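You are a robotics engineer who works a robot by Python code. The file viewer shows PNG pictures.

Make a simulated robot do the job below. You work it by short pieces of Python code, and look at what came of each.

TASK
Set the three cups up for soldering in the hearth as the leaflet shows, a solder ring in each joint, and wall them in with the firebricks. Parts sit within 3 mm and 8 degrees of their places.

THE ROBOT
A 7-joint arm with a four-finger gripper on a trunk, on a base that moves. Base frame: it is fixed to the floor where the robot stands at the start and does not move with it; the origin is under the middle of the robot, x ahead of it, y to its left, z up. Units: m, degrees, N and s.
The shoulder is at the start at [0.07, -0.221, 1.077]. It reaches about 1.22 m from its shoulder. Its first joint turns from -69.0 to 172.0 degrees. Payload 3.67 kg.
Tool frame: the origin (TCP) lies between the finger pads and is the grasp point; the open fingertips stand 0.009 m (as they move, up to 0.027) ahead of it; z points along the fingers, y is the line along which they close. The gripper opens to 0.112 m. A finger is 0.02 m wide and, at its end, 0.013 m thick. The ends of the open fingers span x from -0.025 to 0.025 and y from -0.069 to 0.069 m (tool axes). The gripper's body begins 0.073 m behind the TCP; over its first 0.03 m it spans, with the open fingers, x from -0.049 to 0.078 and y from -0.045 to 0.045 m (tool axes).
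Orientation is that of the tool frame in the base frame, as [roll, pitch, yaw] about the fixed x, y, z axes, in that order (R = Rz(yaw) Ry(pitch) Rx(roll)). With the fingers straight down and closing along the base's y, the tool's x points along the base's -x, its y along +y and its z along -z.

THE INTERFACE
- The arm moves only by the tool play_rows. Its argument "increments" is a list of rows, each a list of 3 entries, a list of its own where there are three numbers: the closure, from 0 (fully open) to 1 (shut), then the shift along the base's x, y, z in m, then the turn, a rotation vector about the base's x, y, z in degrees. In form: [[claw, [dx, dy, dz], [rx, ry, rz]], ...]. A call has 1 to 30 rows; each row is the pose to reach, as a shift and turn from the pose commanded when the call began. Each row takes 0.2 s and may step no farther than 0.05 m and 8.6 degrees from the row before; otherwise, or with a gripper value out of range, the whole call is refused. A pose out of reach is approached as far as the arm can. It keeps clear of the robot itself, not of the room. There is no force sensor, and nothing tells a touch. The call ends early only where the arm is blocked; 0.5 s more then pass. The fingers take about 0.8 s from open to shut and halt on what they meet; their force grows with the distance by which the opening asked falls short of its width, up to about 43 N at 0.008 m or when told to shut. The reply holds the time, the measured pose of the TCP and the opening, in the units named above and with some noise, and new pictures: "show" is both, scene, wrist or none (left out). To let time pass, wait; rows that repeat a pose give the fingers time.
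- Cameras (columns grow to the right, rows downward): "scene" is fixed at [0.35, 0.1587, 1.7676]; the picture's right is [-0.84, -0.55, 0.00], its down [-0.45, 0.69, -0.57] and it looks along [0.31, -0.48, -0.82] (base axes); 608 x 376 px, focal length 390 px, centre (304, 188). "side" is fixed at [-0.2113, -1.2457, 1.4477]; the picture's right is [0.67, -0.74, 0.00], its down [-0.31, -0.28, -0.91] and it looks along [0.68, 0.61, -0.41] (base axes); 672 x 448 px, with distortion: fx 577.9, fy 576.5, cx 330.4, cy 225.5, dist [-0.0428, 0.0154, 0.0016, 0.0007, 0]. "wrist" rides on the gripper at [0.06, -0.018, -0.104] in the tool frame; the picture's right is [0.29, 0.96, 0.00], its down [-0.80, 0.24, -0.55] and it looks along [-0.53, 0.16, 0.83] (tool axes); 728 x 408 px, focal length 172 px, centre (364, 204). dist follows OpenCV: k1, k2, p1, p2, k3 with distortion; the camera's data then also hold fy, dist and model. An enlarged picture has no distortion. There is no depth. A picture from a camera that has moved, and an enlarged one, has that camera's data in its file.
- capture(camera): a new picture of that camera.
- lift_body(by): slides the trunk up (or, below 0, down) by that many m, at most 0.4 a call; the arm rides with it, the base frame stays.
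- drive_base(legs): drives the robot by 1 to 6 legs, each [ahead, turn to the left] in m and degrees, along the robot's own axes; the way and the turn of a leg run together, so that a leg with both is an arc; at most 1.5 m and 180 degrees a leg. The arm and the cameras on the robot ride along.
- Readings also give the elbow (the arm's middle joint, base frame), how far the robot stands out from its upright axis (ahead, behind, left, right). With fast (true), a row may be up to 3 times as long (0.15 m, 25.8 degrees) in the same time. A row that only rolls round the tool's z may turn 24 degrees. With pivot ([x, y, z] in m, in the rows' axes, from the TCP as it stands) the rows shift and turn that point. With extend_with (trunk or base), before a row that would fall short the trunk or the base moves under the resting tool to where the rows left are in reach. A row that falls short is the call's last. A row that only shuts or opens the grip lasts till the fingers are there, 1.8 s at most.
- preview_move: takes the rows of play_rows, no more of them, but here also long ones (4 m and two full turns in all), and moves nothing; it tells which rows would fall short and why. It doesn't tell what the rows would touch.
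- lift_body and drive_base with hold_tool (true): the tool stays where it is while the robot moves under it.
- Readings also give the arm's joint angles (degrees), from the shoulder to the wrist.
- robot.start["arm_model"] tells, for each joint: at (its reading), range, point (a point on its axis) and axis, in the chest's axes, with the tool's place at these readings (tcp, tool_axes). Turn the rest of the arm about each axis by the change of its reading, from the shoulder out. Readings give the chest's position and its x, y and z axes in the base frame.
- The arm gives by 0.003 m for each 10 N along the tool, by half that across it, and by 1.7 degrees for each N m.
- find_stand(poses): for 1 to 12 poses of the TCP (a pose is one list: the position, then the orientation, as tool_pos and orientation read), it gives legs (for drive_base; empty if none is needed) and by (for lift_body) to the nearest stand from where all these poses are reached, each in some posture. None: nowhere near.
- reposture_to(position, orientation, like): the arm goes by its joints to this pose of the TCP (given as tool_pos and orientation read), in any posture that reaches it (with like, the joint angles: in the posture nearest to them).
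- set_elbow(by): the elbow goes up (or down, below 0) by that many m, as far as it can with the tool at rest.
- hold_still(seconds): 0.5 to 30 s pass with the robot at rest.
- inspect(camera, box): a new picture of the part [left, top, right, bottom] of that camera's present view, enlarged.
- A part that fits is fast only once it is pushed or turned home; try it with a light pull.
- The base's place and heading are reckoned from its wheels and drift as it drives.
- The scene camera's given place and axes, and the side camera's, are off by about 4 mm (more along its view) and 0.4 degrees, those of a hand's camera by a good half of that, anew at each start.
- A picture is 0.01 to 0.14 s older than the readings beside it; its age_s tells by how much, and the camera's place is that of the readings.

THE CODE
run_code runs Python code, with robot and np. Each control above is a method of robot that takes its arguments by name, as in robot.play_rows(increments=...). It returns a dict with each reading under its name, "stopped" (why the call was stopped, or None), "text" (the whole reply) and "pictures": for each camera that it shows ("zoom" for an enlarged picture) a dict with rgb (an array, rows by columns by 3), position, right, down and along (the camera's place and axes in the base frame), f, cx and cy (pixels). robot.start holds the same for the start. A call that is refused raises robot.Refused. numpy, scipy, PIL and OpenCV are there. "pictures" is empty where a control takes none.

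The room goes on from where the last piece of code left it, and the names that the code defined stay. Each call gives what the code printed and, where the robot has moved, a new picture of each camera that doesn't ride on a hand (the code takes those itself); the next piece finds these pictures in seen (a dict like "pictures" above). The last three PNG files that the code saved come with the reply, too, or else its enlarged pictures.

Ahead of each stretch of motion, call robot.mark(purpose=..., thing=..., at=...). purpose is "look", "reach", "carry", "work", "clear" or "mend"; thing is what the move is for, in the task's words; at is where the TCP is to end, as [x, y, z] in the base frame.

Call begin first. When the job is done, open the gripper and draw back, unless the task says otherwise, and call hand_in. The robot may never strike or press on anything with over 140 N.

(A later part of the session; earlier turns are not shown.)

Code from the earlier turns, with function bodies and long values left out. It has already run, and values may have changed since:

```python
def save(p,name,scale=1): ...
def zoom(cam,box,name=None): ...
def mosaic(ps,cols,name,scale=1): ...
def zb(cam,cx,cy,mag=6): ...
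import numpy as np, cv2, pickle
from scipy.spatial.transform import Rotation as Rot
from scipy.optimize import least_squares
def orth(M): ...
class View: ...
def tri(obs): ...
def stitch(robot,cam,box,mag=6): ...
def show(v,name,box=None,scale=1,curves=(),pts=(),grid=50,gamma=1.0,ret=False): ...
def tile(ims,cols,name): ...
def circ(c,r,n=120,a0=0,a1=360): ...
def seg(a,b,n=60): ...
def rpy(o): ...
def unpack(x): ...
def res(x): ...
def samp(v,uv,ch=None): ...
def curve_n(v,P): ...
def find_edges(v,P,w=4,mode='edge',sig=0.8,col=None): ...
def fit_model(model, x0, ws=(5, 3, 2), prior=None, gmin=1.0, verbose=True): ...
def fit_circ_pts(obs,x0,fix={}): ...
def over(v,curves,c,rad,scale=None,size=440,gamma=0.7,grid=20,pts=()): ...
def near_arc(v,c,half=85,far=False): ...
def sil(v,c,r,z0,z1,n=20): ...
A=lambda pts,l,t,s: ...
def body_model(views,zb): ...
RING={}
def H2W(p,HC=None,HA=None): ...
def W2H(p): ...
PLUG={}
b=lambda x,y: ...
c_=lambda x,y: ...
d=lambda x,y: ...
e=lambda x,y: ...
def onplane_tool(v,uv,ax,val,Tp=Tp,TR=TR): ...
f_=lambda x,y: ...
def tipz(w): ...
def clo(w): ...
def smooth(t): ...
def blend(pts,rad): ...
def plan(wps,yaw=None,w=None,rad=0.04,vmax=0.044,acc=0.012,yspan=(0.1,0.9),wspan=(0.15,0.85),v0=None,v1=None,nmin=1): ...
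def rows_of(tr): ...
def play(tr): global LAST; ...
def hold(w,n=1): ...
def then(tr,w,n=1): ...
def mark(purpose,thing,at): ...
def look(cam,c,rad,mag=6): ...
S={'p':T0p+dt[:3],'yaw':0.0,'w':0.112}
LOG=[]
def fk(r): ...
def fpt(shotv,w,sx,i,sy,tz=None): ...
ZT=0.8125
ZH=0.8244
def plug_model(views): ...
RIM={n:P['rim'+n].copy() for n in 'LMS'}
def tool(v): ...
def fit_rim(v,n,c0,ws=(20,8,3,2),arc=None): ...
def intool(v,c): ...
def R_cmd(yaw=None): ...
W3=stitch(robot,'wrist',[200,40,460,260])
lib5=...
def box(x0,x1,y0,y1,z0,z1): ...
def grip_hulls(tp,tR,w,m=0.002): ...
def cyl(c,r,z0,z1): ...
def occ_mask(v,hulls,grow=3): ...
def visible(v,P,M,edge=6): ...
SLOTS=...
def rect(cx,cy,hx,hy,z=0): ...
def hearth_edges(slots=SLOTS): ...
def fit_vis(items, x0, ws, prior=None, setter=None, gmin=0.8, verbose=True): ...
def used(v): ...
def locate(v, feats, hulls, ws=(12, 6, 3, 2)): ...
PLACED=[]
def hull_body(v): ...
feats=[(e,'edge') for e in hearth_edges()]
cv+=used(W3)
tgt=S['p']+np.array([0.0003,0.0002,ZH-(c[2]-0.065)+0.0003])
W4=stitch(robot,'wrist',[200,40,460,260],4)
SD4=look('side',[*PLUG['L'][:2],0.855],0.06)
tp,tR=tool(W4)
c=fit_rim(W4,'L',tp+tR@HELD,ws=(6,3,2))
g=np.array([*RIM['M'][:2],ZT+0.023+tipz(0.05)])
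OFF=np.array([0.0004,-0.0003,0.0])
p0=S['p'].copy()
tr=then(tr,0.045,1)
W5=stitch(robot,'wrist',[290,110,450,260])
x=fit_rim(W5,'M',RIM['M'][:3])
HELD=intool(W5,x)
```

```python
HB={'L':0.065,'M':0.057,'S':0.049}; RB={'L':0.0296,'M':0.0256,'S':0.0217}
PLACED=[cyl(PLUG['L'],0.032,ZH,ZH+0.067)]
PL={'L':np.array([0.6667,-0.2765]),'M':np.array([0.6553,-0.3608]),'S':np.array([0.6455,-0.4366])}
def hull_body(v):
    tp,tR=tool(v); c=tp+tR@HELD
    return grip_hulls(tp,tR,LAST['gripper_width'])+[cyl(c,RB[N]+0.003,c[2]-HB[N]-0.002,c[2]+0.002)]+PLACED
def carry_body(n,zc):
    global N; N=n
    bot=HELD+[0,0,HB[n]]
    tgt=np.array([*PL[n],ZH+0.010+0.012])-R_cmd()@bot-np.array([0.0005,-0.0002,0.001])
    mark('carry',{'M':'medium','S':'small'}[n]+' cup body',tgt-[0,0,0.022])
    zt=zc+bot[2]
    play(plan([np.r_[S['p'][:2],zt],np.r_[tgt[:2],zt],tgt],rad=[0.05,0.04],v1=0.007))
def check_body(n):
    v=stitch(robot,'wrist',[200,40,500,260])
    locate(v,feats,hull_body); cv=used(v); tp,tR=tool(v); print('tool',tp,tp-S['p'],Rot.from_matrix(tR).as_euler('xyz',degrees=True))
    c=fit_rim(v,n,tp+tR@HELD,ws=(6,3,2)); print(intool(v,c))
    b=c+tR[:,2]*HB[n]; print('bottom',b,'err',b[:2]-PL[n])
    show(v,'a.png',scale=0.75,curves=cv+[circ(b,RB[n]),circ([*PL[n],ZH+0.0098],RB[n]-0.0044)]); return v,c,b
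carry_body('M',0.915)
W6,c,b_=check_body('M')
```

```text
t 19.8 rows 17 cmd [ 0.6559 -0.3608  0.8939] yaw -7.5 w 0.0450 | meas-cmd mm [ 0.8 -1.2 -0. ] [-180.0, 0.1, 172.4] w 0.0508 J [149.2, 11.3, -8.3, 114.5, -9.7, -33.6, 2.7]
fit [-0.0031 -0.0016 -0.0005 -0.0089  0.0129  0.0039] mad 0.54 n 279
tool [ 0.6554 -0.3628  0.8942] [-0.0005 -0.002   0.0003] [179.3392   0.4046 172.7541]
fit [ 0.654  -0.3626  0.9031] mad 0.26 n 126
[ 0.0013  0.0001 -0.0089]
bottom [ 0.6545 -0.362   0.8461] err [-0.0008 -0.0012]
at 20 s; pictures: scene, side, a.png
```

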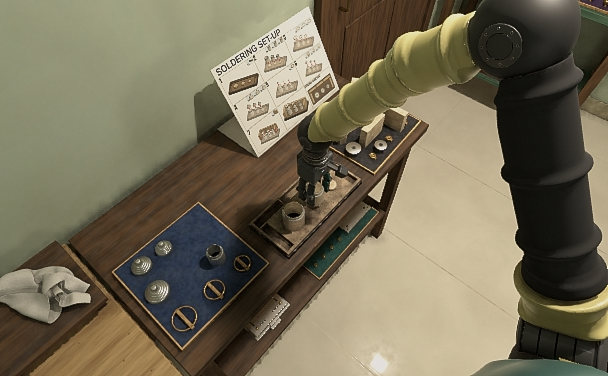

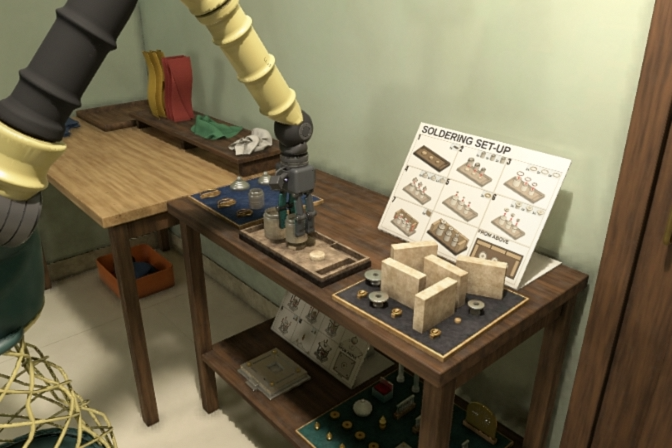

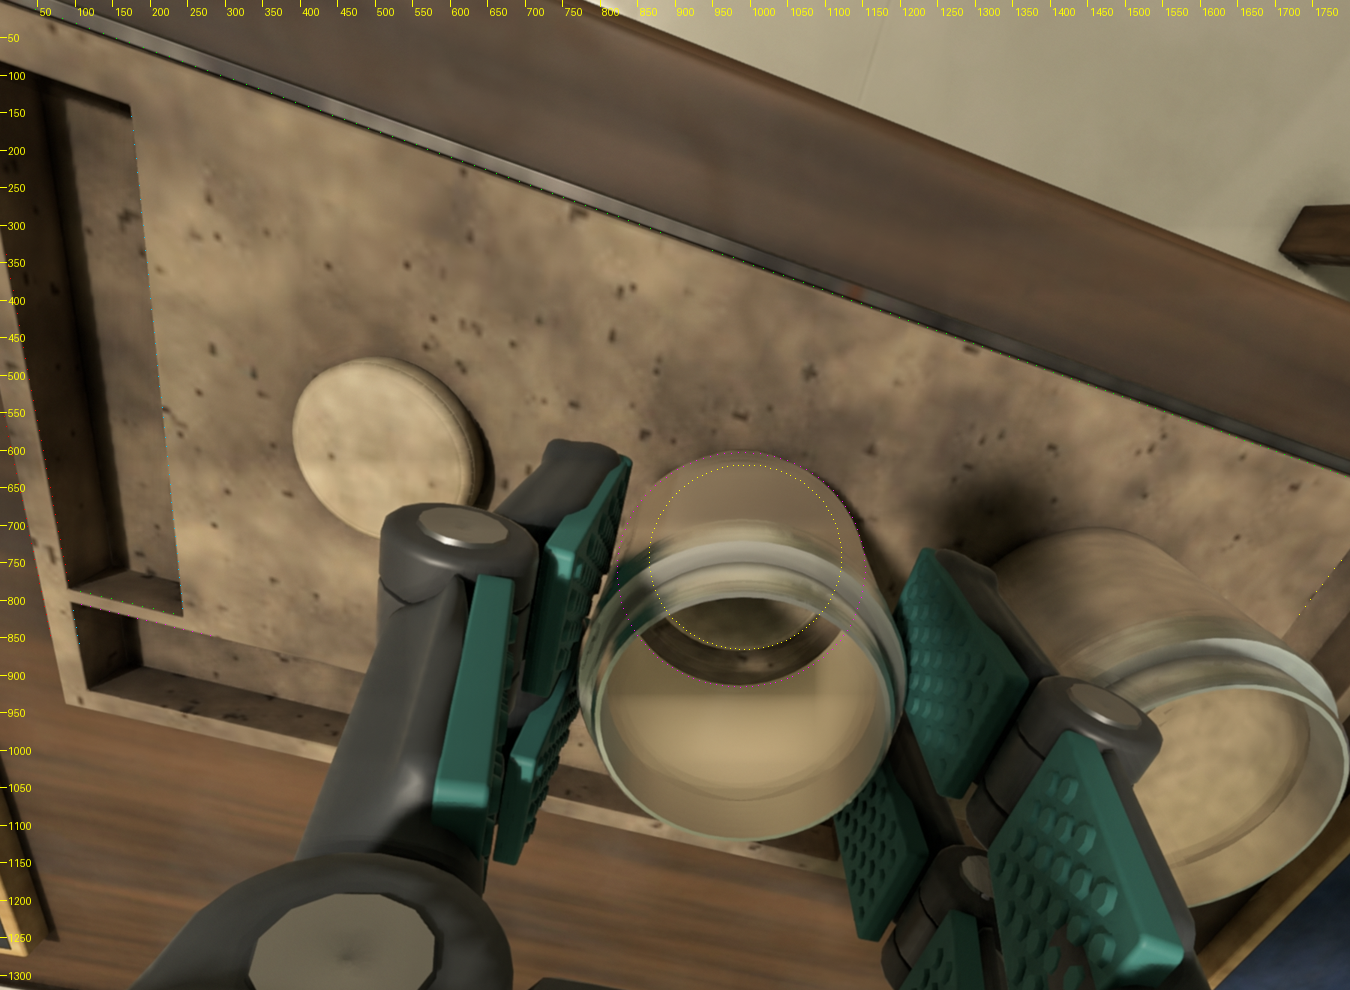

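```python
lib6=r'''
def fit_vis(items,x0,ws,prior=None,setter=None,gmin=0.8,verbose=True,mu=None):
    x=np.array(x0,float); x00=x.copy() if mu is None else np.array(mu,float)
    for w in ws:
        if setter: setter(x)
        I=items(x); E=[find_edges(m[0],m[1],w,m[2],col=(m[4] if len(m)>4 else None),sig=(m[5] if len(m)>5 else max(1.0,w/8))) for m in I]
        OK=[(e[2]>(gmin if m[2]!='ridge' else 0.1))&(visible(m[0],m[1],m[3]) if m[3] is not None else True) for m,e in zip(I,E)]
        k=max(0.7,w/4)
        def raw(y):
            if setter: setter(y)
            return np.concatenate([((m[0].proj(m[1])-e[0])*e[1]).sum(1)[ok] for m,e,ok in zip(items(y),E,OK)])
        def f(y):
            r=raw(y); r=np.sign(r)*k*np.sqrt(np.log1p((r/k)**2))
            return r if prior is None else np.r_[r,(y-x00)/np.array(prior)]
        s=least_squares(f,x,x_scale=0.001); x=s.x
    r=raw(x)
    fit_vis.last=[(m[0],m[1][ok]) for m,ok in zip(items(x),OK)]
    if verbose: print('fit',x.round(4),'mad %.2f n %d'%(np.median(np.abs(r)),len(r)))
    return x
def grad_img(v,col=None,sig=1.5):
    I=v.rgb.astype(np.float32); I=I.mean(-1) if col is None else I@np.array(col,np.float32)
    I=cv2.GaussianBlur(I,(0,0),sig); return cv2.Sobel(I,cv2.CV_32F,1,0)/8,cv2.Sobel(I,cv2.CV_32F,0,1)/8
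def coarse(v,feats,M,rng=(0.003,0.003,0.003),step=0.0004,col=None,clip=6):
    # best world shift of the features
    gx,gy=grad_img(v,col,2.0); Ps=[];Ns=[];Sg=[]
    for f in feats:
        uv,n=curve_n(v,f[0]); ok=visible(v,f[0],M,25) if M is not None else np.ones(len(uv),bool)
        Ps.append(f[0][ok]);Ns.append(n[ok]);Sg.append(np.full(ok.sum(),{'+':1,'-':-1,'edge':0}[f[1]]))
    Ps=np.concatenate(Ps);Ns=np.concatenate(Ns);Sg=np.concatenate(Sg)
    G=np.stack(np.meshgrid(*[np.arange(-round(r/step),round(r/step)+1)*step for r in rng],indexing='ij'),-1).reshape(-1,3)
    sc=[]
    H,W=gx.shape
    for ch in np.array_split(G,max(1,len(G)//300)):
        uv=v.proj(Ps[None]+ch[:,None]); i=np.clip(uv.astype(int),0,[W-1,H-1])
        d=gx[i[...,1],i[...,0]]*Ns[:,0]+gy[i[...,1],i[...,0]]*Ns[:,1]
        d=np.where(Sg==0,np.abs(d),d*Sg); sc.append(np.clip(d,-clip/3,clip).mean(1))
    sc=np.concatenate(sc); return G[sc.argmax()]
def locate(v,feats,hulls,ws=(4,3,2),rs=0.0002):
    v.extra=np.zeros(6); M=occ_mask(v,hulls(v),8)
    d=coarse(v,feats,M); x0=np.r_[-v.R0@d,0,0,0]
    def st(x): v.extra=np.array(x)
    return fit_vis(lambda x:[(v,f[0],f[1],M)+tuple(f[2:]) for f in feats],x0,ws,prior=[.001]*3+[rs]*3,setter=st,mu=np.zeros(6),gmin=1.5)
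def hearth_feats(slots=SLOTS):
    E=hearth_edges(slots); return [(e,'+' if i<4 else '-') for i,e in enumerate(E)]
def eul(R): return Rot.from_matrix(R).as_euler('xyz',degrees=True).round(2)
'''
open('lib6.py','w').write(lib6); exec(lib6)
feats=hearth_feats()
v=W6; locate(v,feats,hull_body); cv=used(v); tp,tR=tool(v); print('tool',tp,tp-S['p'],eul(tR))
c=fit_rim(v,'M',tp+tR@HELD,ws=(6,3,2)); print(intool(v,c)); b_=c+tR[:,2]*HB['M']; print('bottom',b_,'err',b_[:2]-PL['M'])
M=occ_mask(v,hull_body(v))
pl=fit_vis(lambda x:[(v,circ([x[0],x[1],ZH+0.0098],0.0212,60,*near_arc(v,x,40,True)),'+',None)],PL['M'],(8,4,2)); cv+=used(v)
ps=fit_vis(lambda x:[(v,circ([x[0],x[1],ZH+0.0098],x[2],60,*near_arc(v,x,70,True)),'+',M),(v,circ([x[0],x[1],ZH],x[3],60,*near_arc(v,x,80)),'+',M)],[*PL['S'],0.017,0.018],(6,4,2)); cv+=used(v)
Mg=occ_mask(v,grip_hulls(tp,tR,0.0508))
cl=fit_vis(lambda x:[(v,circ([x[0],x[1],ZH+0.065],0.0248,120),'-',Mg)],PL['L'],(16,8,4,2)); cv+=used(v)
show(v,'a.png',scale=0.75,curves=cv)
```

```text
fit [ 0.0004 -0.0005  0.0006 -0.      0.      0.    ] mad 0.20 n 253
tool [ 0.6557 -0.3608  0.8933] [-0.0001  0.     -0.0006] [-179.81    0.13  172.53]
fit [ 0.6546 -0.3606  0.9018] mad 0.27 n 127
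[ 0.0011  0.0001 -0.0085]
bottom [ 0.6547 -0.3608  0.8448] err [-0.0006  0.    ]
fit [ 0.6553 -0.3607] mad 0.24 n 60
fit [ 0.6449 -0.437   0.0169  0.0175] mad 0.27 n 79
fit [ 0.6665 -0.2778] mad 0.01 n 42
at 20 s; pictures: a.png
```

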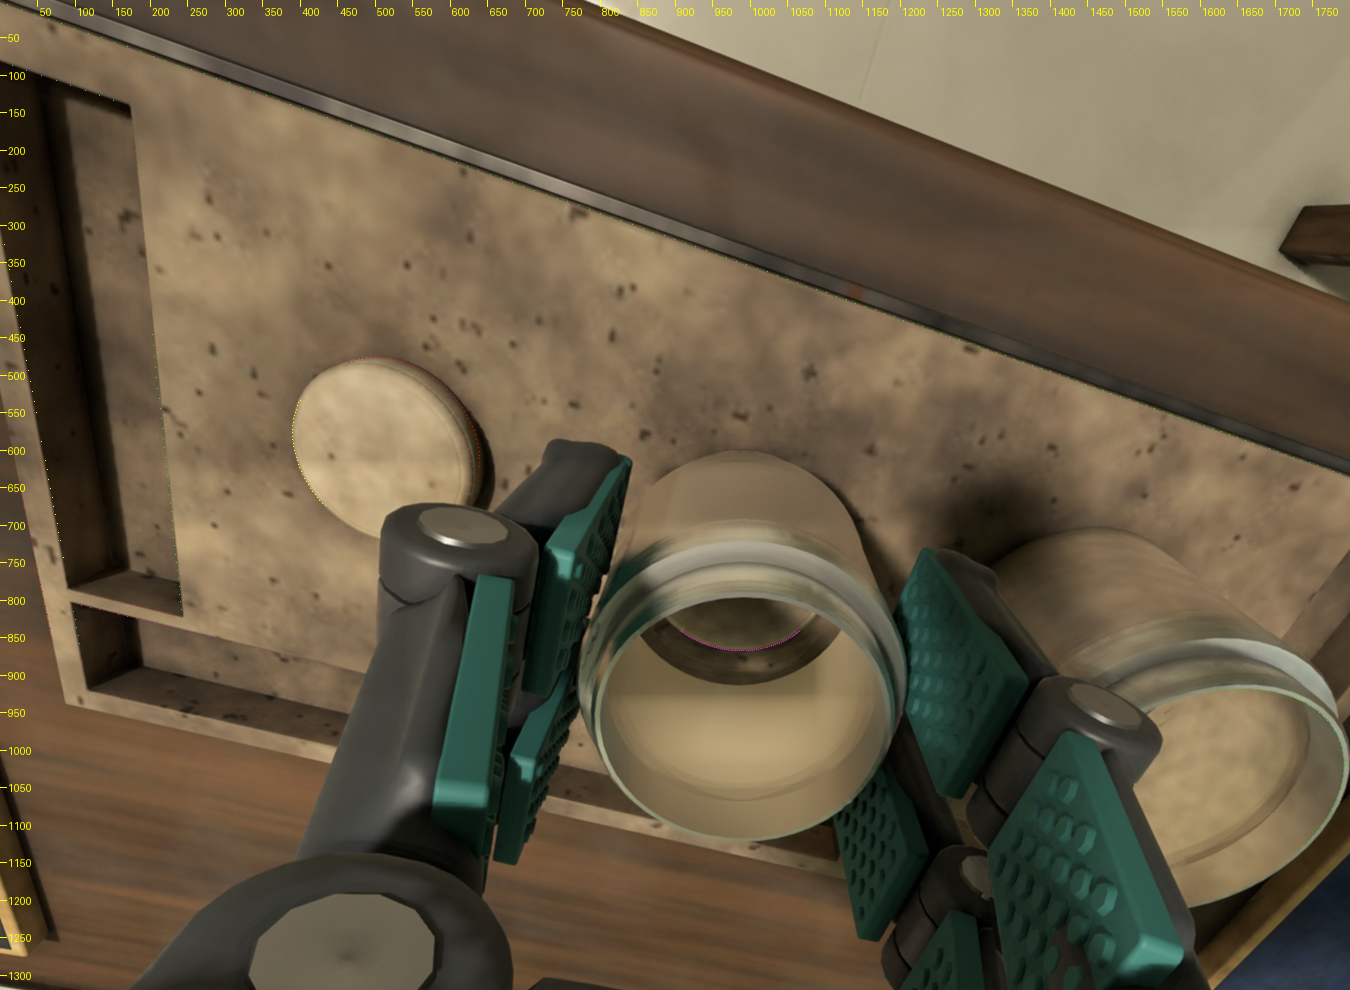

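```python
PL['S']=np.array([0.6452,-0.4368])
tgt=S['p']+np.array([0.0005,0.0001,ZH-b_[2]-0.0002])
mark('carry','medium cup body',tgt)
r=play(plan([tgt],acc=0.005))
W7,c,b_=check_body('M')
```

```text
t 21.0 rows 5 cmd [ 0.6564 -0.3607  0.8733] yaw -7.5 w 0.0450 | meas-cmd mm [ 0.2 -1.1  0. ] [179.9, 0.0, 172.4] w 0.0508 J [147.2, 11.5, -8.2, 114.4, -9.8, -31.8, 2.7]
fit [-0.0008 -0.      0.0001  0.0001  0.0001 -0.0001] mad 0.04 n 175
tool [ 0.6568 -0.3615  0.873 ] [ 0.0005 -0.0008 -0.0003] [-179.8966    0.081   172.5352]
fit [ 0.6561 -0.3613  0.8811] mad 0.24 n 95
[ 0.0007  0.     -0.0081]
bottom [ 0.6561 -0.3615  0.8241] err [ 0.0008 -0.0007]
at 21 s; pictures: scene, side, a.png
```

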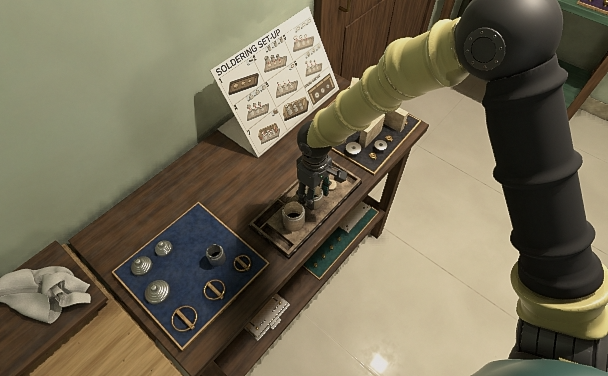

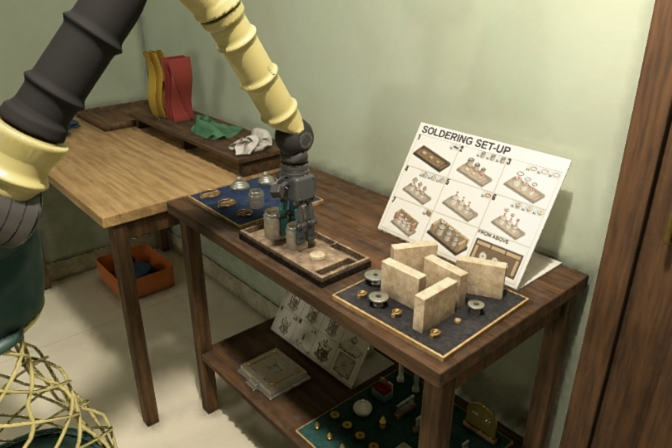

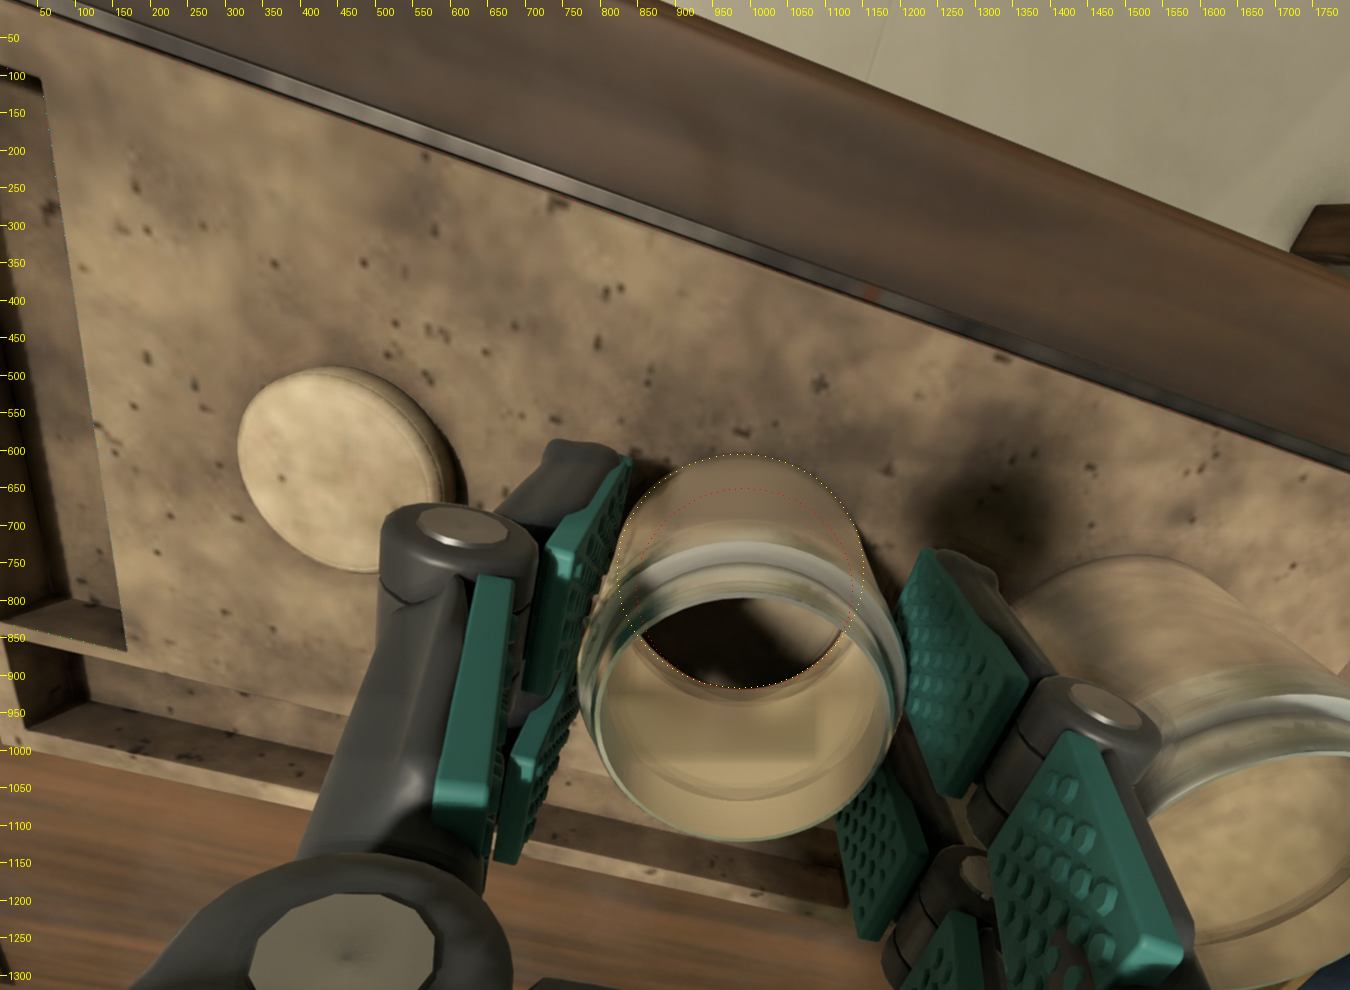

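```python
PLACED.append(cyl(PL['M'],0.028,ZH,ZH+0.059))
mark('clear','medium cup body',S['p']+[0,0,0.07])
g=np.array([*RIM['S'][:2],ZT+0.019+tipz(0.042)])
OFF=np.array([0.001,0.0,0.0005])
p0=S['p'].copy()
play(hold(0.059,1))
mark('reach','small cup body',g)
tr=plan([p0+[0,0,0.085],np.r_[g[:2]-OFF[:2],0.94],g-OFF],w=0.058,rad=[0.035,0.045],v1=0.008)
tr=then(tr,0.037,1)
r=play(tr)
W5=stitch(robot,'wrist',[290,110,450,260])
x=fit_rim(W5,'S',RIM['S'][:3]); print(x-RIM['S'][:3],'in tool',intool(W5,x)); HELD=intool(W5,x)
print(tool(W5)[0]-S['p'])
show(W5,'a.png',scale=0.8,curves=[circ(x,RIM['S'][3])])
```

```text
t 21.8 rows 1 cmd [ 0.6564 -0.3607  0.8733] yaw -7.5 w 0.0590 | meas-cmd mm [ 2.4 -0.9 -0.6] [179.9, 0.0, 172.4] w 0.0591 J [147.1, 11.6, -8.2, 114.4, -9.8, -31.6, 2.6]
t 25.6 rows 16 cmd [ 0.7757 -0.0797  0.8572] yaw -7.5 w 0.0370 | meas-cmd mm [ 0.2 -1.5 -0.5] [-180.0, -0.1, 172.5] w 0.0418 J [136.7, -8.6, 7.4, 96.5, 1.8, -39.6, 17.4]
fit [ 0.7756 -0.0807  0.8625] mad 0.31 n 149
[-0.0011 -0.001   0.001 ] in tool [-0.0002 -0.0002 -0.0042]
[-0.0003 -0.0008  0.001 ]
at 26 s; pictures: scene, side, a.png
```

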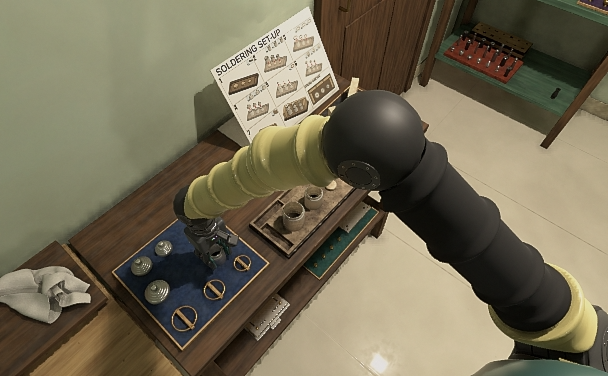

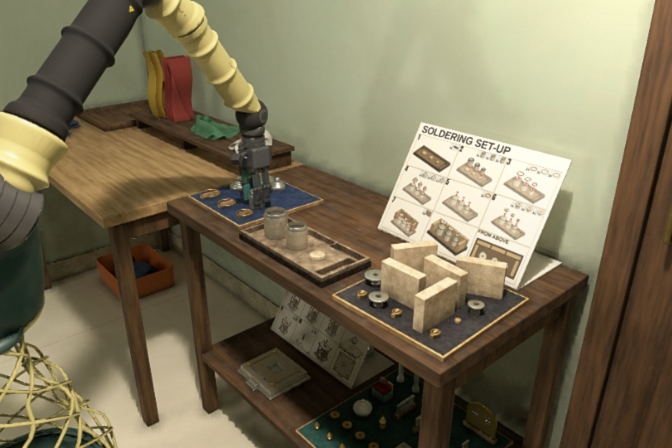

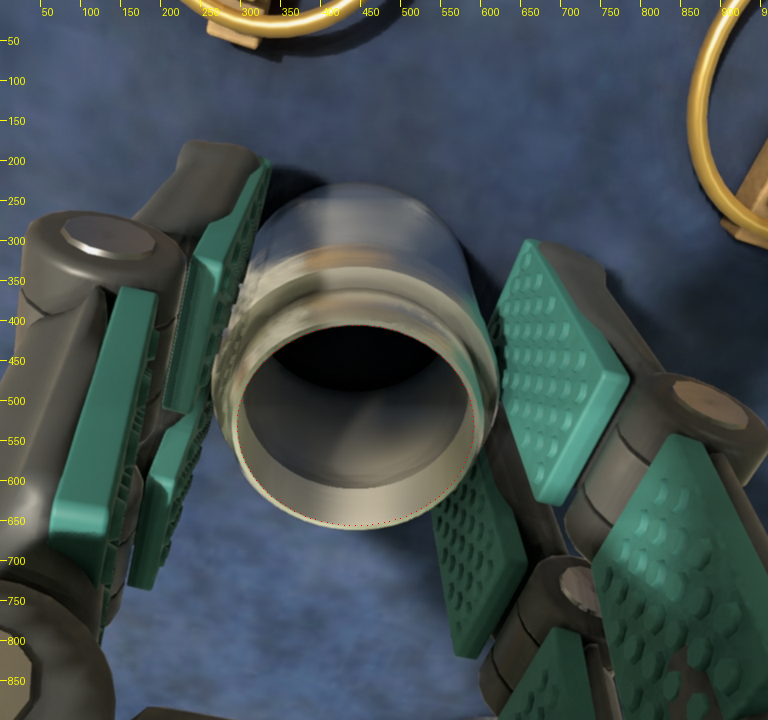

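```python
def carry_body(n,zc):
    global N; N=n
    bot=HELD+[0,0,HB[n]]
    tgt=np.array([*PL[n],ZH+0.010+0.008])-R_cmd()@bot-np.array([0.0005,-0.0007,0.0])
    mark('carry',{'M':'medium','S':'small'}[n]+' cup body',tgt-[0,0,0.018])
    zt=zc+bot[2]
    play(plan([np.r_[S['p'][:2],zt],np.r_[tgt[:2],zt],tgt],rad=[0.06,0.035],v1=0.005))
carry_body('S',0.912)
W6,c,b_=check_body('S')
```

```text
t 29.6 rows 18 cmd [ 0.6445 -0.4359  0.8872] yaw -7.5 w 0.0370 | meas-cmd mm [ 0.4 -0.6 -0.4] [-180.0, 0.0, 172.5] w 0.0418 J [149.5, 16.6, -13.5, 112.8, -12.5, -34.1, -2.3]
fit [-0.0015 -0.0005  0.0021  0.      0.0001 -0.0001] mad 0.11 n 156
tool [ 0.6445 -0.4371  0.8849] [-0.     -0.0012 -0.0022] [-179.9159    0.0644  172.5671]
fit [ 0.6446 -0.4373  0.8893] mad 0.53 n 144
[-0.0002 -0.0002 -0.0044]
bottom [ 0.6447 -0.4374  0.8403] err [-0.0005 -0.0006]
at 30 s; pictures: scene, side, a.png
```

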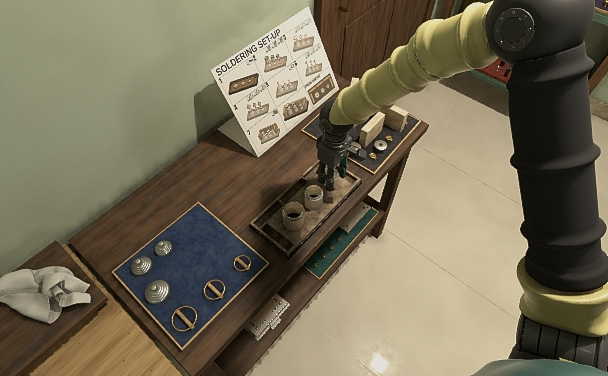

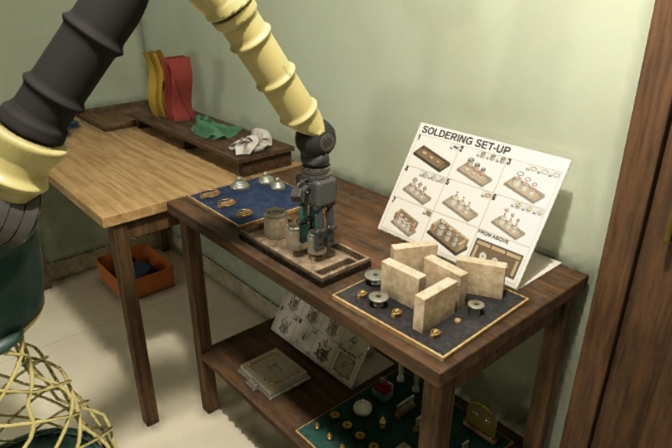

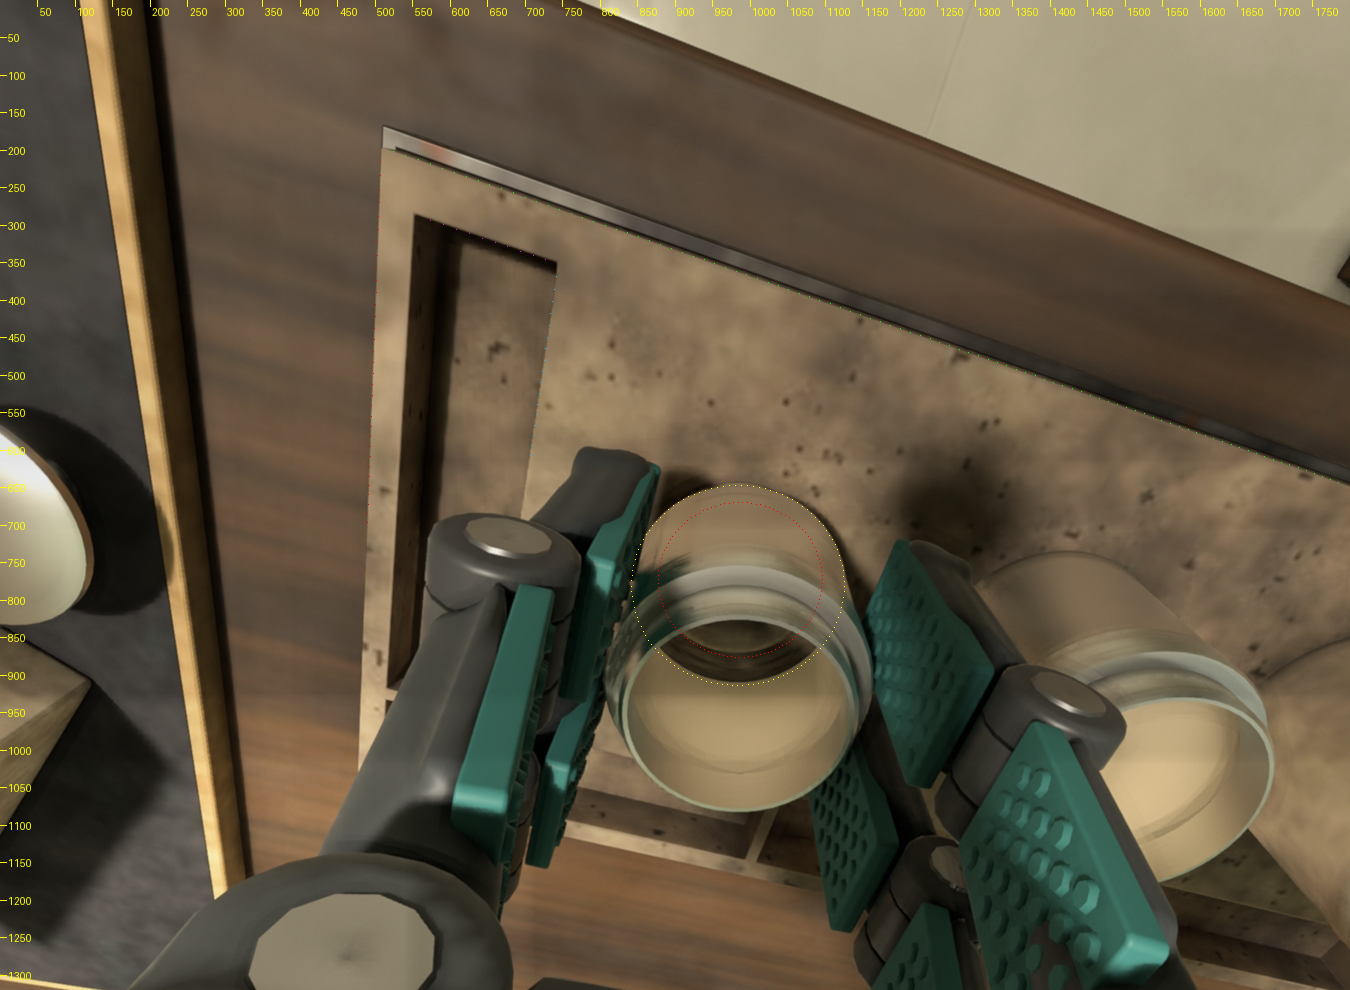

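```python
sd=look('side',[*PL['S'],0.85],0.05); sc=look('scene',[*PL['S'],0.85],0.05)
def m(x):
    o=[(sd,circ(x,0.0217,60,*near_arc(sd,x,85)),'edge',None)]+[(sd,q,'edge',None) for q in sil(sd,x,0.0217,x[2]+0.002,x[2]+0.012,15)]
    o.append((W6,circ(x,0.0217,60,*near_arc(W6,x,55)),'edge',None))
    return o
y=fit_vis(m,b_,(4,3,2))
tile([show(sd,None,scale=2.5,curves=[circ(y,0.0217),circ([*PL['S'],ZH],0.0178)],ret=True),show(sc,None,scale=3,curves=[circ(y,0.0217),circ([*PL['S'],ZH],0.0178)],ret=True,gamma=0.6)],2,'b.png')
tgt=S['p']+np.array([0.0002,0.0006,ZH-y[2]-0.0005])
mark('carry','small cup body',tgt)
r=play(plan([tgt],acc=0.005))
W7,c,b_=check_body('S')
```

```text
fit [ 0.644  -0.4375  0.8427] mad 0.20 n 141
t 30.6 rows 4 cmd [ 0.6447 -0.4353  0.8684] yaw -7.5 w 0.0370 | meas-cmd mm [ 1.1 -0.6  0.4] [-180.0, 0.0, 172.5] w 0.0418 J [147.8, 16.7, -13.3, 113.0, -12.5, -32.3, -2.1]
fit [-0.0012 -0.0007  0.0017  0.      0.0002 -0.0003] mad 0.24 n 151
tool [ 0.645  -0.4363  0.8679] [ 0.0003 -0.001  -0.0005] [-179.8849    0.0435  172.5324]
fit [ 0.6453 -0.4365  0.8719] mad 0.48 n 121
[-0.0003 -0.0002 -0.0041]
bottom [ 0.6453 -0.4367  0.8229] err [0.0001 0.0001]
at 31 s; pictures: scene, side, b.png, a.png
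```

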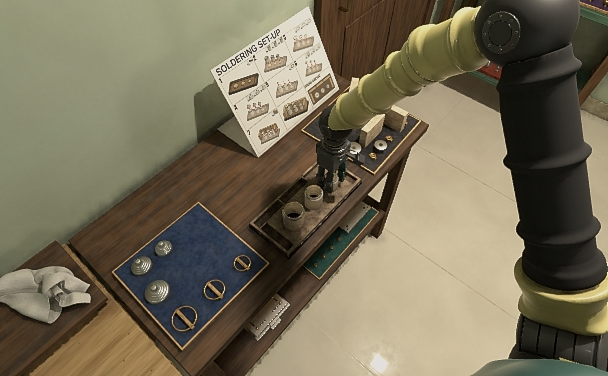

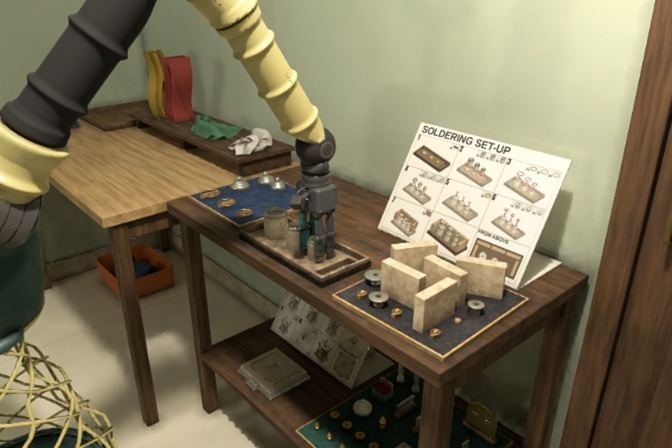

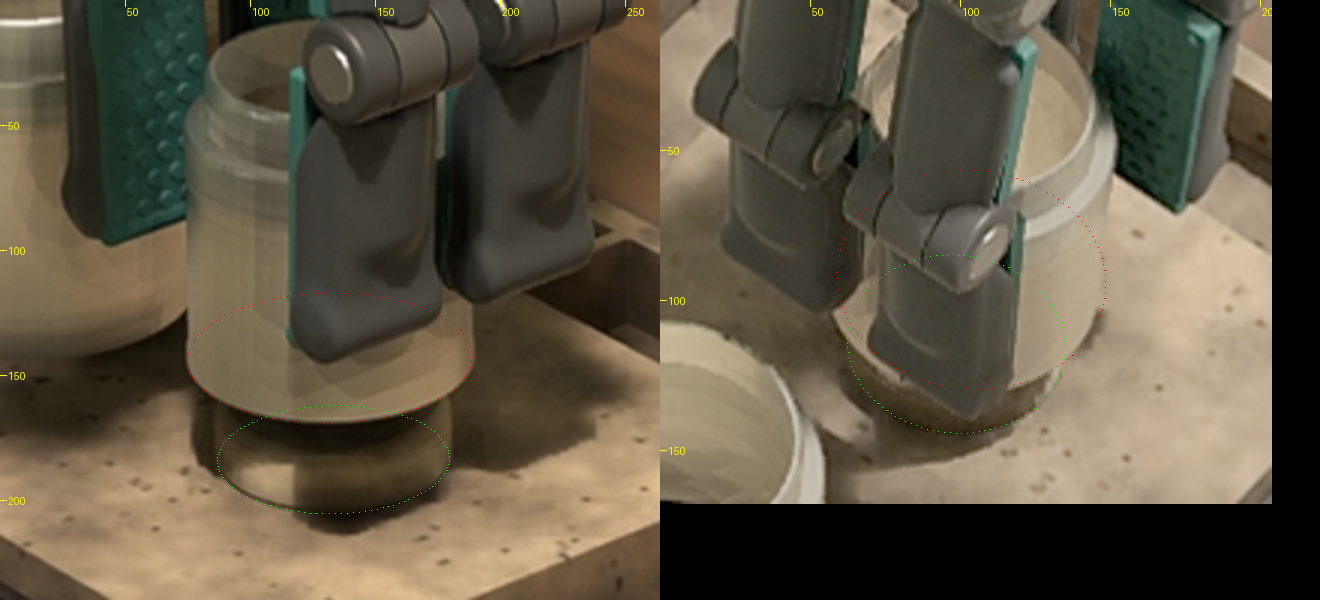

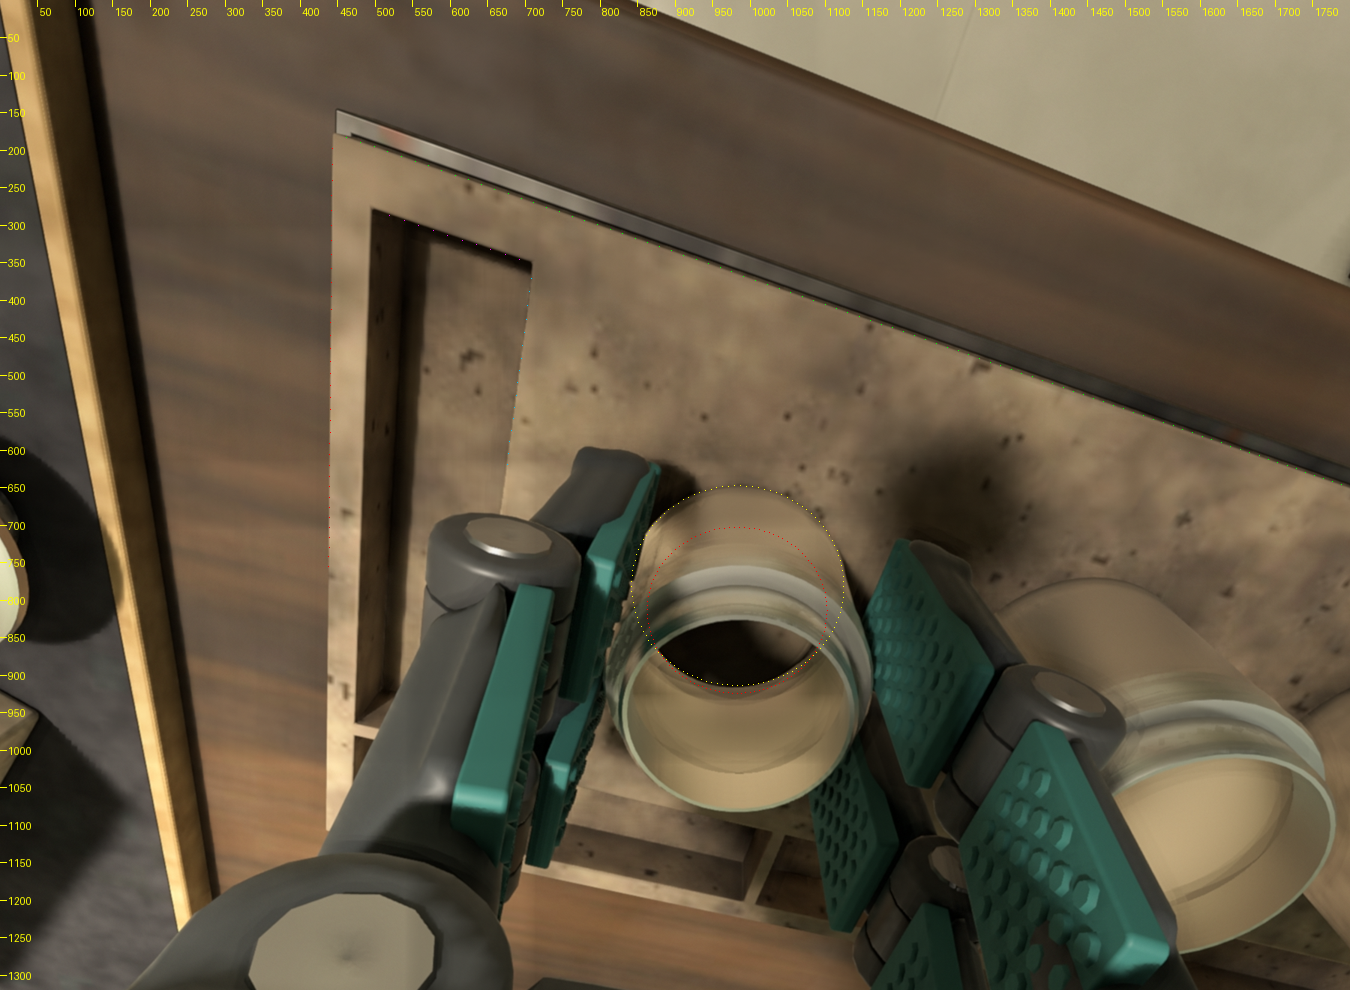

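```python
PLACED.append(cyl(PL['S'],0.024,ZH,ZH+0.051))
mark('clear','small cup body',S['p']+[0,0,0.07])
RR={'L':0.0285,'M':0.0245,'S':0.0205}; WR=0.0015
def ring_grasp(n): 
    w=2*np.sqrt((RR[n]+WR)**2-0.005**2)-0.0008
    return np.array([*RING[n][:2],RING[n][2]-0.0035+tipz(w)]),w
g,wg=ring_grasp('L')
OFF=np.array([0.0006,-0.0003,0.0003])
p0=S['p'].copy()
play(hold(0.051,1))
mark('reach','large solder ring',g)
tr=plan([p0+[0,0,0.085],np.r_[g[:2]-OFF[:2],0.935],g-OFF],w=wg+0.011,rad=[0.04,0.06],v1=0.006)
r=play(tr)
def ring_items(v,x,n,M,R=None,wr=WR):
    # the two outlines of the torus as seen from the camera
    r=RR[n] if isinstance(n,str) else n
    a=np.linspace(0,2*np.pi,140); Rm=np.eye(3) if len(x)<5 else Rot.from_rotvec([x[3],x[4],0]).as_matrix()
    C=np.array(x[:3])+np.stack([np.cos(a),np.sin(a),0*a],-1)*r@Rm.T; T=np.stack([-np.sin(a),np.cos(a),0*a],-1)@Rm.T
    p,_=v.pose(); d=C-p; nn=np.cross(d,T); nn/=np.linalg.norm(nn,axis=1,keepdims=True)
    if ((C-x[:3])*nn).sum()<0: nn=-nn
    return [(v,C+wr*nn,'+',M,(0.6,0.3,-0.9)),(v,C-wr*nn,'-',M,(0.6,0.3,-0.9))]
def see_ring(n,c0,name='a.png'):
    v=stitch(robot,'wrist',[285,105,450,235]); tp,tR=tool(v); M=occ_mask(v,grip_hulls(tp,tR,LAST['gripper_width'],0.001),4)
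    it=ring_items(v,c0,n,M); d=coarse(v,[(q[1],q[2]) for q in it],M,col=(0.6,0.3,-0.9),clip=4)
    x=fit_vis(lambda x:ring_items(v,x,n,M),np.r_[c0+d,0,0],(5,3,2),prior=[1,1,1,0.01,0.01])
    print('ring in tool',intool(v,x[:3]),'tilt',np.degrees(x[3:]).round(1),'tips below centre %.4f'%(tipz(LAST['gripper_width'])-intool(v,x[:3])[2]))
    return v,x,used(v)
v,x,cv=see_ring('L',RING['L'][:3]); print('tool',tool(v)[0]-(x[:3]-RING['L'][:3])-S['p'])
sd=look('side',RING['L'][:3]+[0,0,0.01],0.055)
tile([show(v,None,curves=cv,ret=True,scale=0.9),show(sd,None,ret=True,scale=3)],2,'a.png')
```

```text
t 31.2 rows 1 cmd [ 0.6447 -0.4353  0.8684] yaw -7.5 w 0.0510 | meas-cmd mm [ 1.1 -2.1 -0.3] [-180.0, 0.0, 172.5] w 0.0514 J [147.7, 16.8, -13.3, 112.9, -12.5, -32.2, -2.1]
t 35.7 rows 21 cmd [0.7375 0.0839 0.8437] yaw -7.5 w 0.0694 | meas-cmd mm [ 1.9 -2.  -1.5] [179.9, 0.1, 172.3] w 0.0694 J [135.6, -14.8, 20.0, 94.3, -6.3, -39.5, 36.9]
fit [ 0.7396  0.0865  0.8226 -0.002  -0.005 ] mad 0.23 n 277
ring in tool [-0.0001  0.002   0.0215] tilt [-0.1 -0.3] tips below centre 0.0016
tool [ 0.0001 -0.0023  0.0005]
at 36 s; pictures: scene, side, a.png
```

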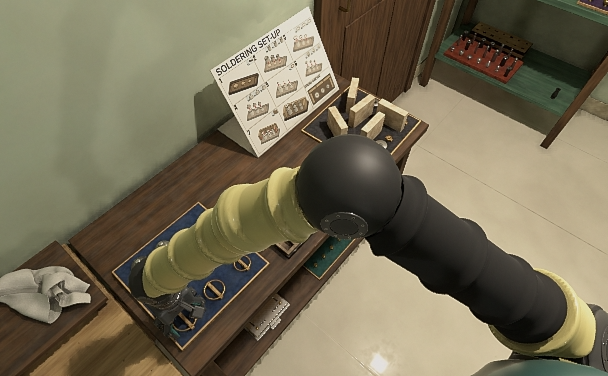

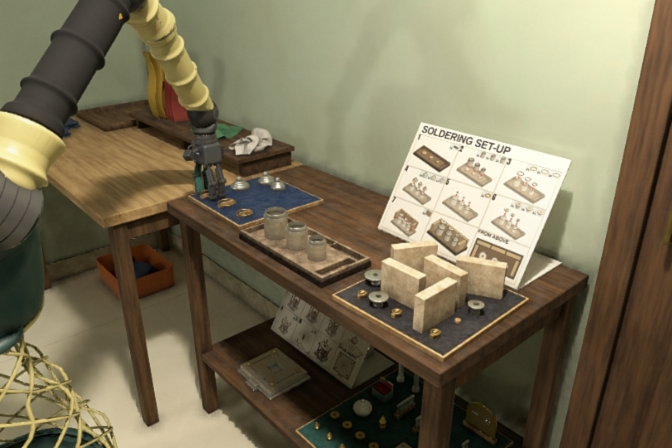

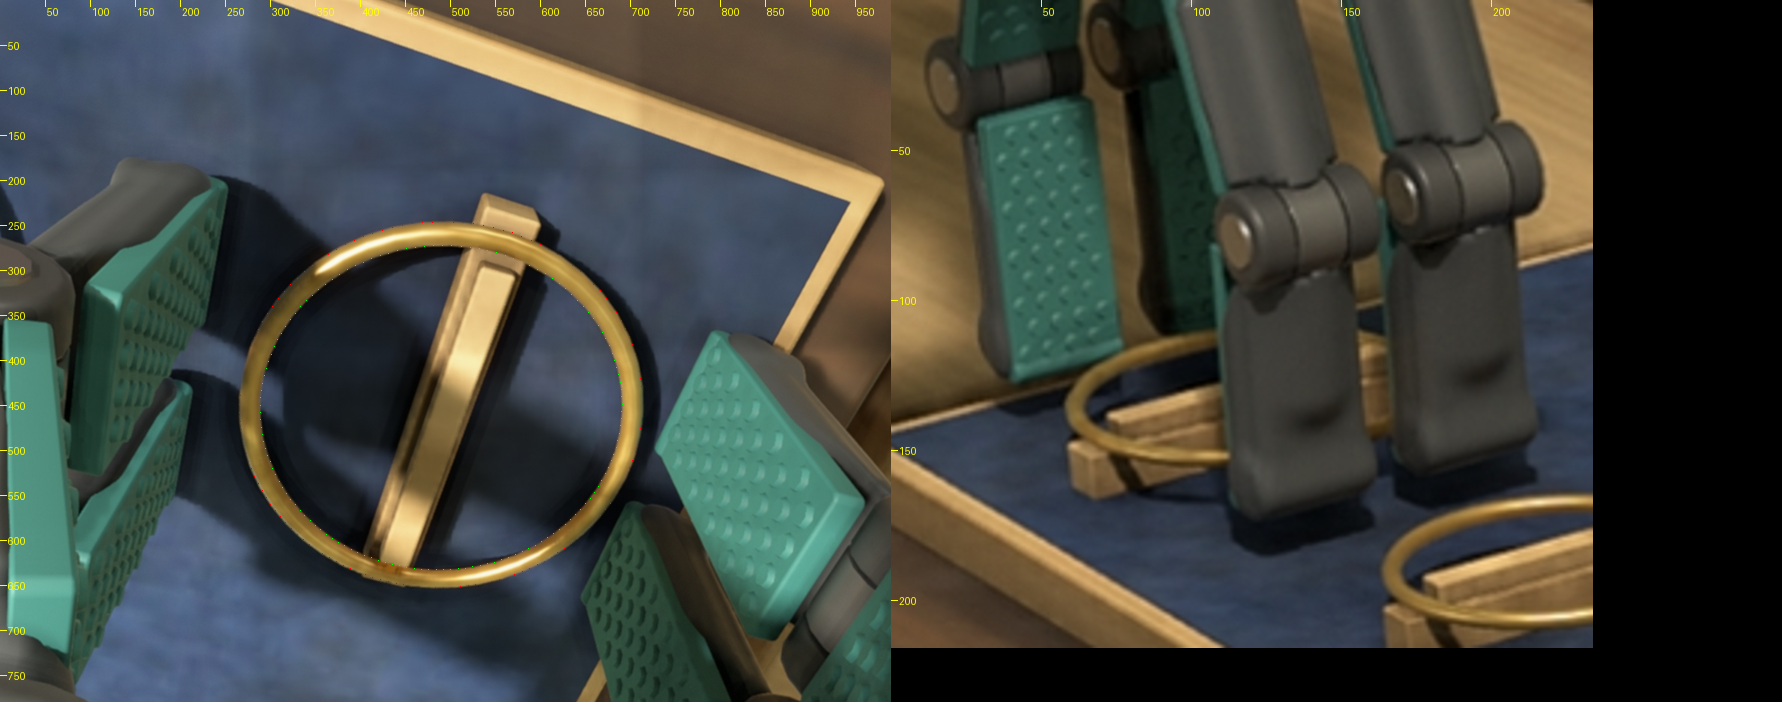

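```python
v2,x2,cv=see_ring('L',RING['L'][:3]); print(v.p0,v2.p0)
for p,y,w,r in LOG: print(r['time_s'],((fk(r)[0]-p)*1000).round(1),((np.array(r['tool_pos'])-p)*1000).round(1),r['chest position'],r['chest axes'][0],r['robot x, y, heading'])
```

```text
fit [ 0.7396  0.0865  0.8226 -0.0023 -0.0051] mad 0.23 n 277
ring in tool [-0.0001  0.002   0.0215] tilt [-0.1 -0.3] tips below centre 0.0016
[0.6763 0.0736 0.9459] [0.6763 0.0736 0.9459]
4.2 [ 0.2 -2.1 -0.4] [ 0.5 -1.6 -1.2] [-0.0002, -0.0012, 1.0767] [1.0, 0.0001, -0.0001] [-0.0007, 0.0009, 0.1]
6.6 [ 1.  -0.5 -0.1] [ 0.9  0.2 -0.3] [-0.0002, -0.001, 1.0767] [1.0, 0.0, -0.0001] [-0.0007, 0.0009, 0.1]
9.7 [ 0.4 -1.1  1.4] [ 1.6 -0.8  1. ] [-0.0001, -0.0014, 1.0767] [1.0, -0.0001, -0.0002] [-0.0007, 0.0009, 0.1]
10.9 [ 0.2 -1.7  1.3] [ 1.5 -1.7  1.7] [-0.0005, -0.0012, 1.0767] [1.0, 0.0, 0.0002] [-0.0007, 0.0009, 0.1]
11.8 [ 1.  -2.3 -0.2] [ 1.3 -1.   0. ] [0.0, -0.0014, 1.0767] [1.0, 0.0, -0.0003] [-0.0007, 0.0009, 0.1]
15.9 [ 1.4 -0.8 -0.5] [ 0.9 -0.2  1.1] [0.0, -0.0015, 1.0767] [1.0, 0.0, -0.0003] [-0.0007, 0.0009, 0.1]
19.8 [ 0.1 -0.5 -0.2] [ 0.8 -1.2 -0. ] [-0.0001, -0.0015, 1.0763] [1.0, -0.0001, -0.0002] [-0.0007, 0.0009, 0.1]
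21.0 [ 0.8 -1.1  0.4] [ 0.2 -1.1  0. ] [-0.0002, -0.0014, 1.0764] [1.0, 0.0, -0.0001] [-0.0007, 0.0009, 0.1]
21.8 [ 1.1 -1.4 -1.1] [ 2.4 -0.9 -0.6] [-0.0001, -0.0014, 1.0763] [1.0, 0.0, -0.0002] [-0.0007, 0.0009, 0.1]
25.6 [ 1.1 -1.6 -0.3] [ 0.2 -1.5 -0.5] [-0.0001, -0.0012, 1.0764] [1.0, 0.0, -0.0001] [-0.0007, 0.0009, 0.1]
29.6 [ 0.6 -2.2  0.2] [ 0.4 -0.6 -0.4] [-0.0002, -0.0015, 1.077] [1.0, -0.0001, -0.0001] [-0.0007, 0.0009, 0.1]
30.6 [ 0.3 -1.5  0.7] [ 1.1 -0.6  0.4] [0.0, -0.0017, 1.077] [1.0, 0.0, -0.0002] [-0.0007, 0.0009, 0.1]
31.2 [ 1.  -2.2 -0.2] [ 1.1 -2.1 -0.3] [-0.0001, -0.0016, 1.0769] [1.0, 0.0, -0.0002] [-0.0007, 0.0009, 0.1]
35.7 [ 1.4 -2.2 -1.4] [ 1.9 -2.  -1.5] [-0.0001, -0.0012, 1.0771] [1.0, 0.0, -0.0002] [-0.0007, 0.0009, 0.1]
at 36 s; pictures: 276_zoom.png, 277_zoom.png, 278_zoom.png
```

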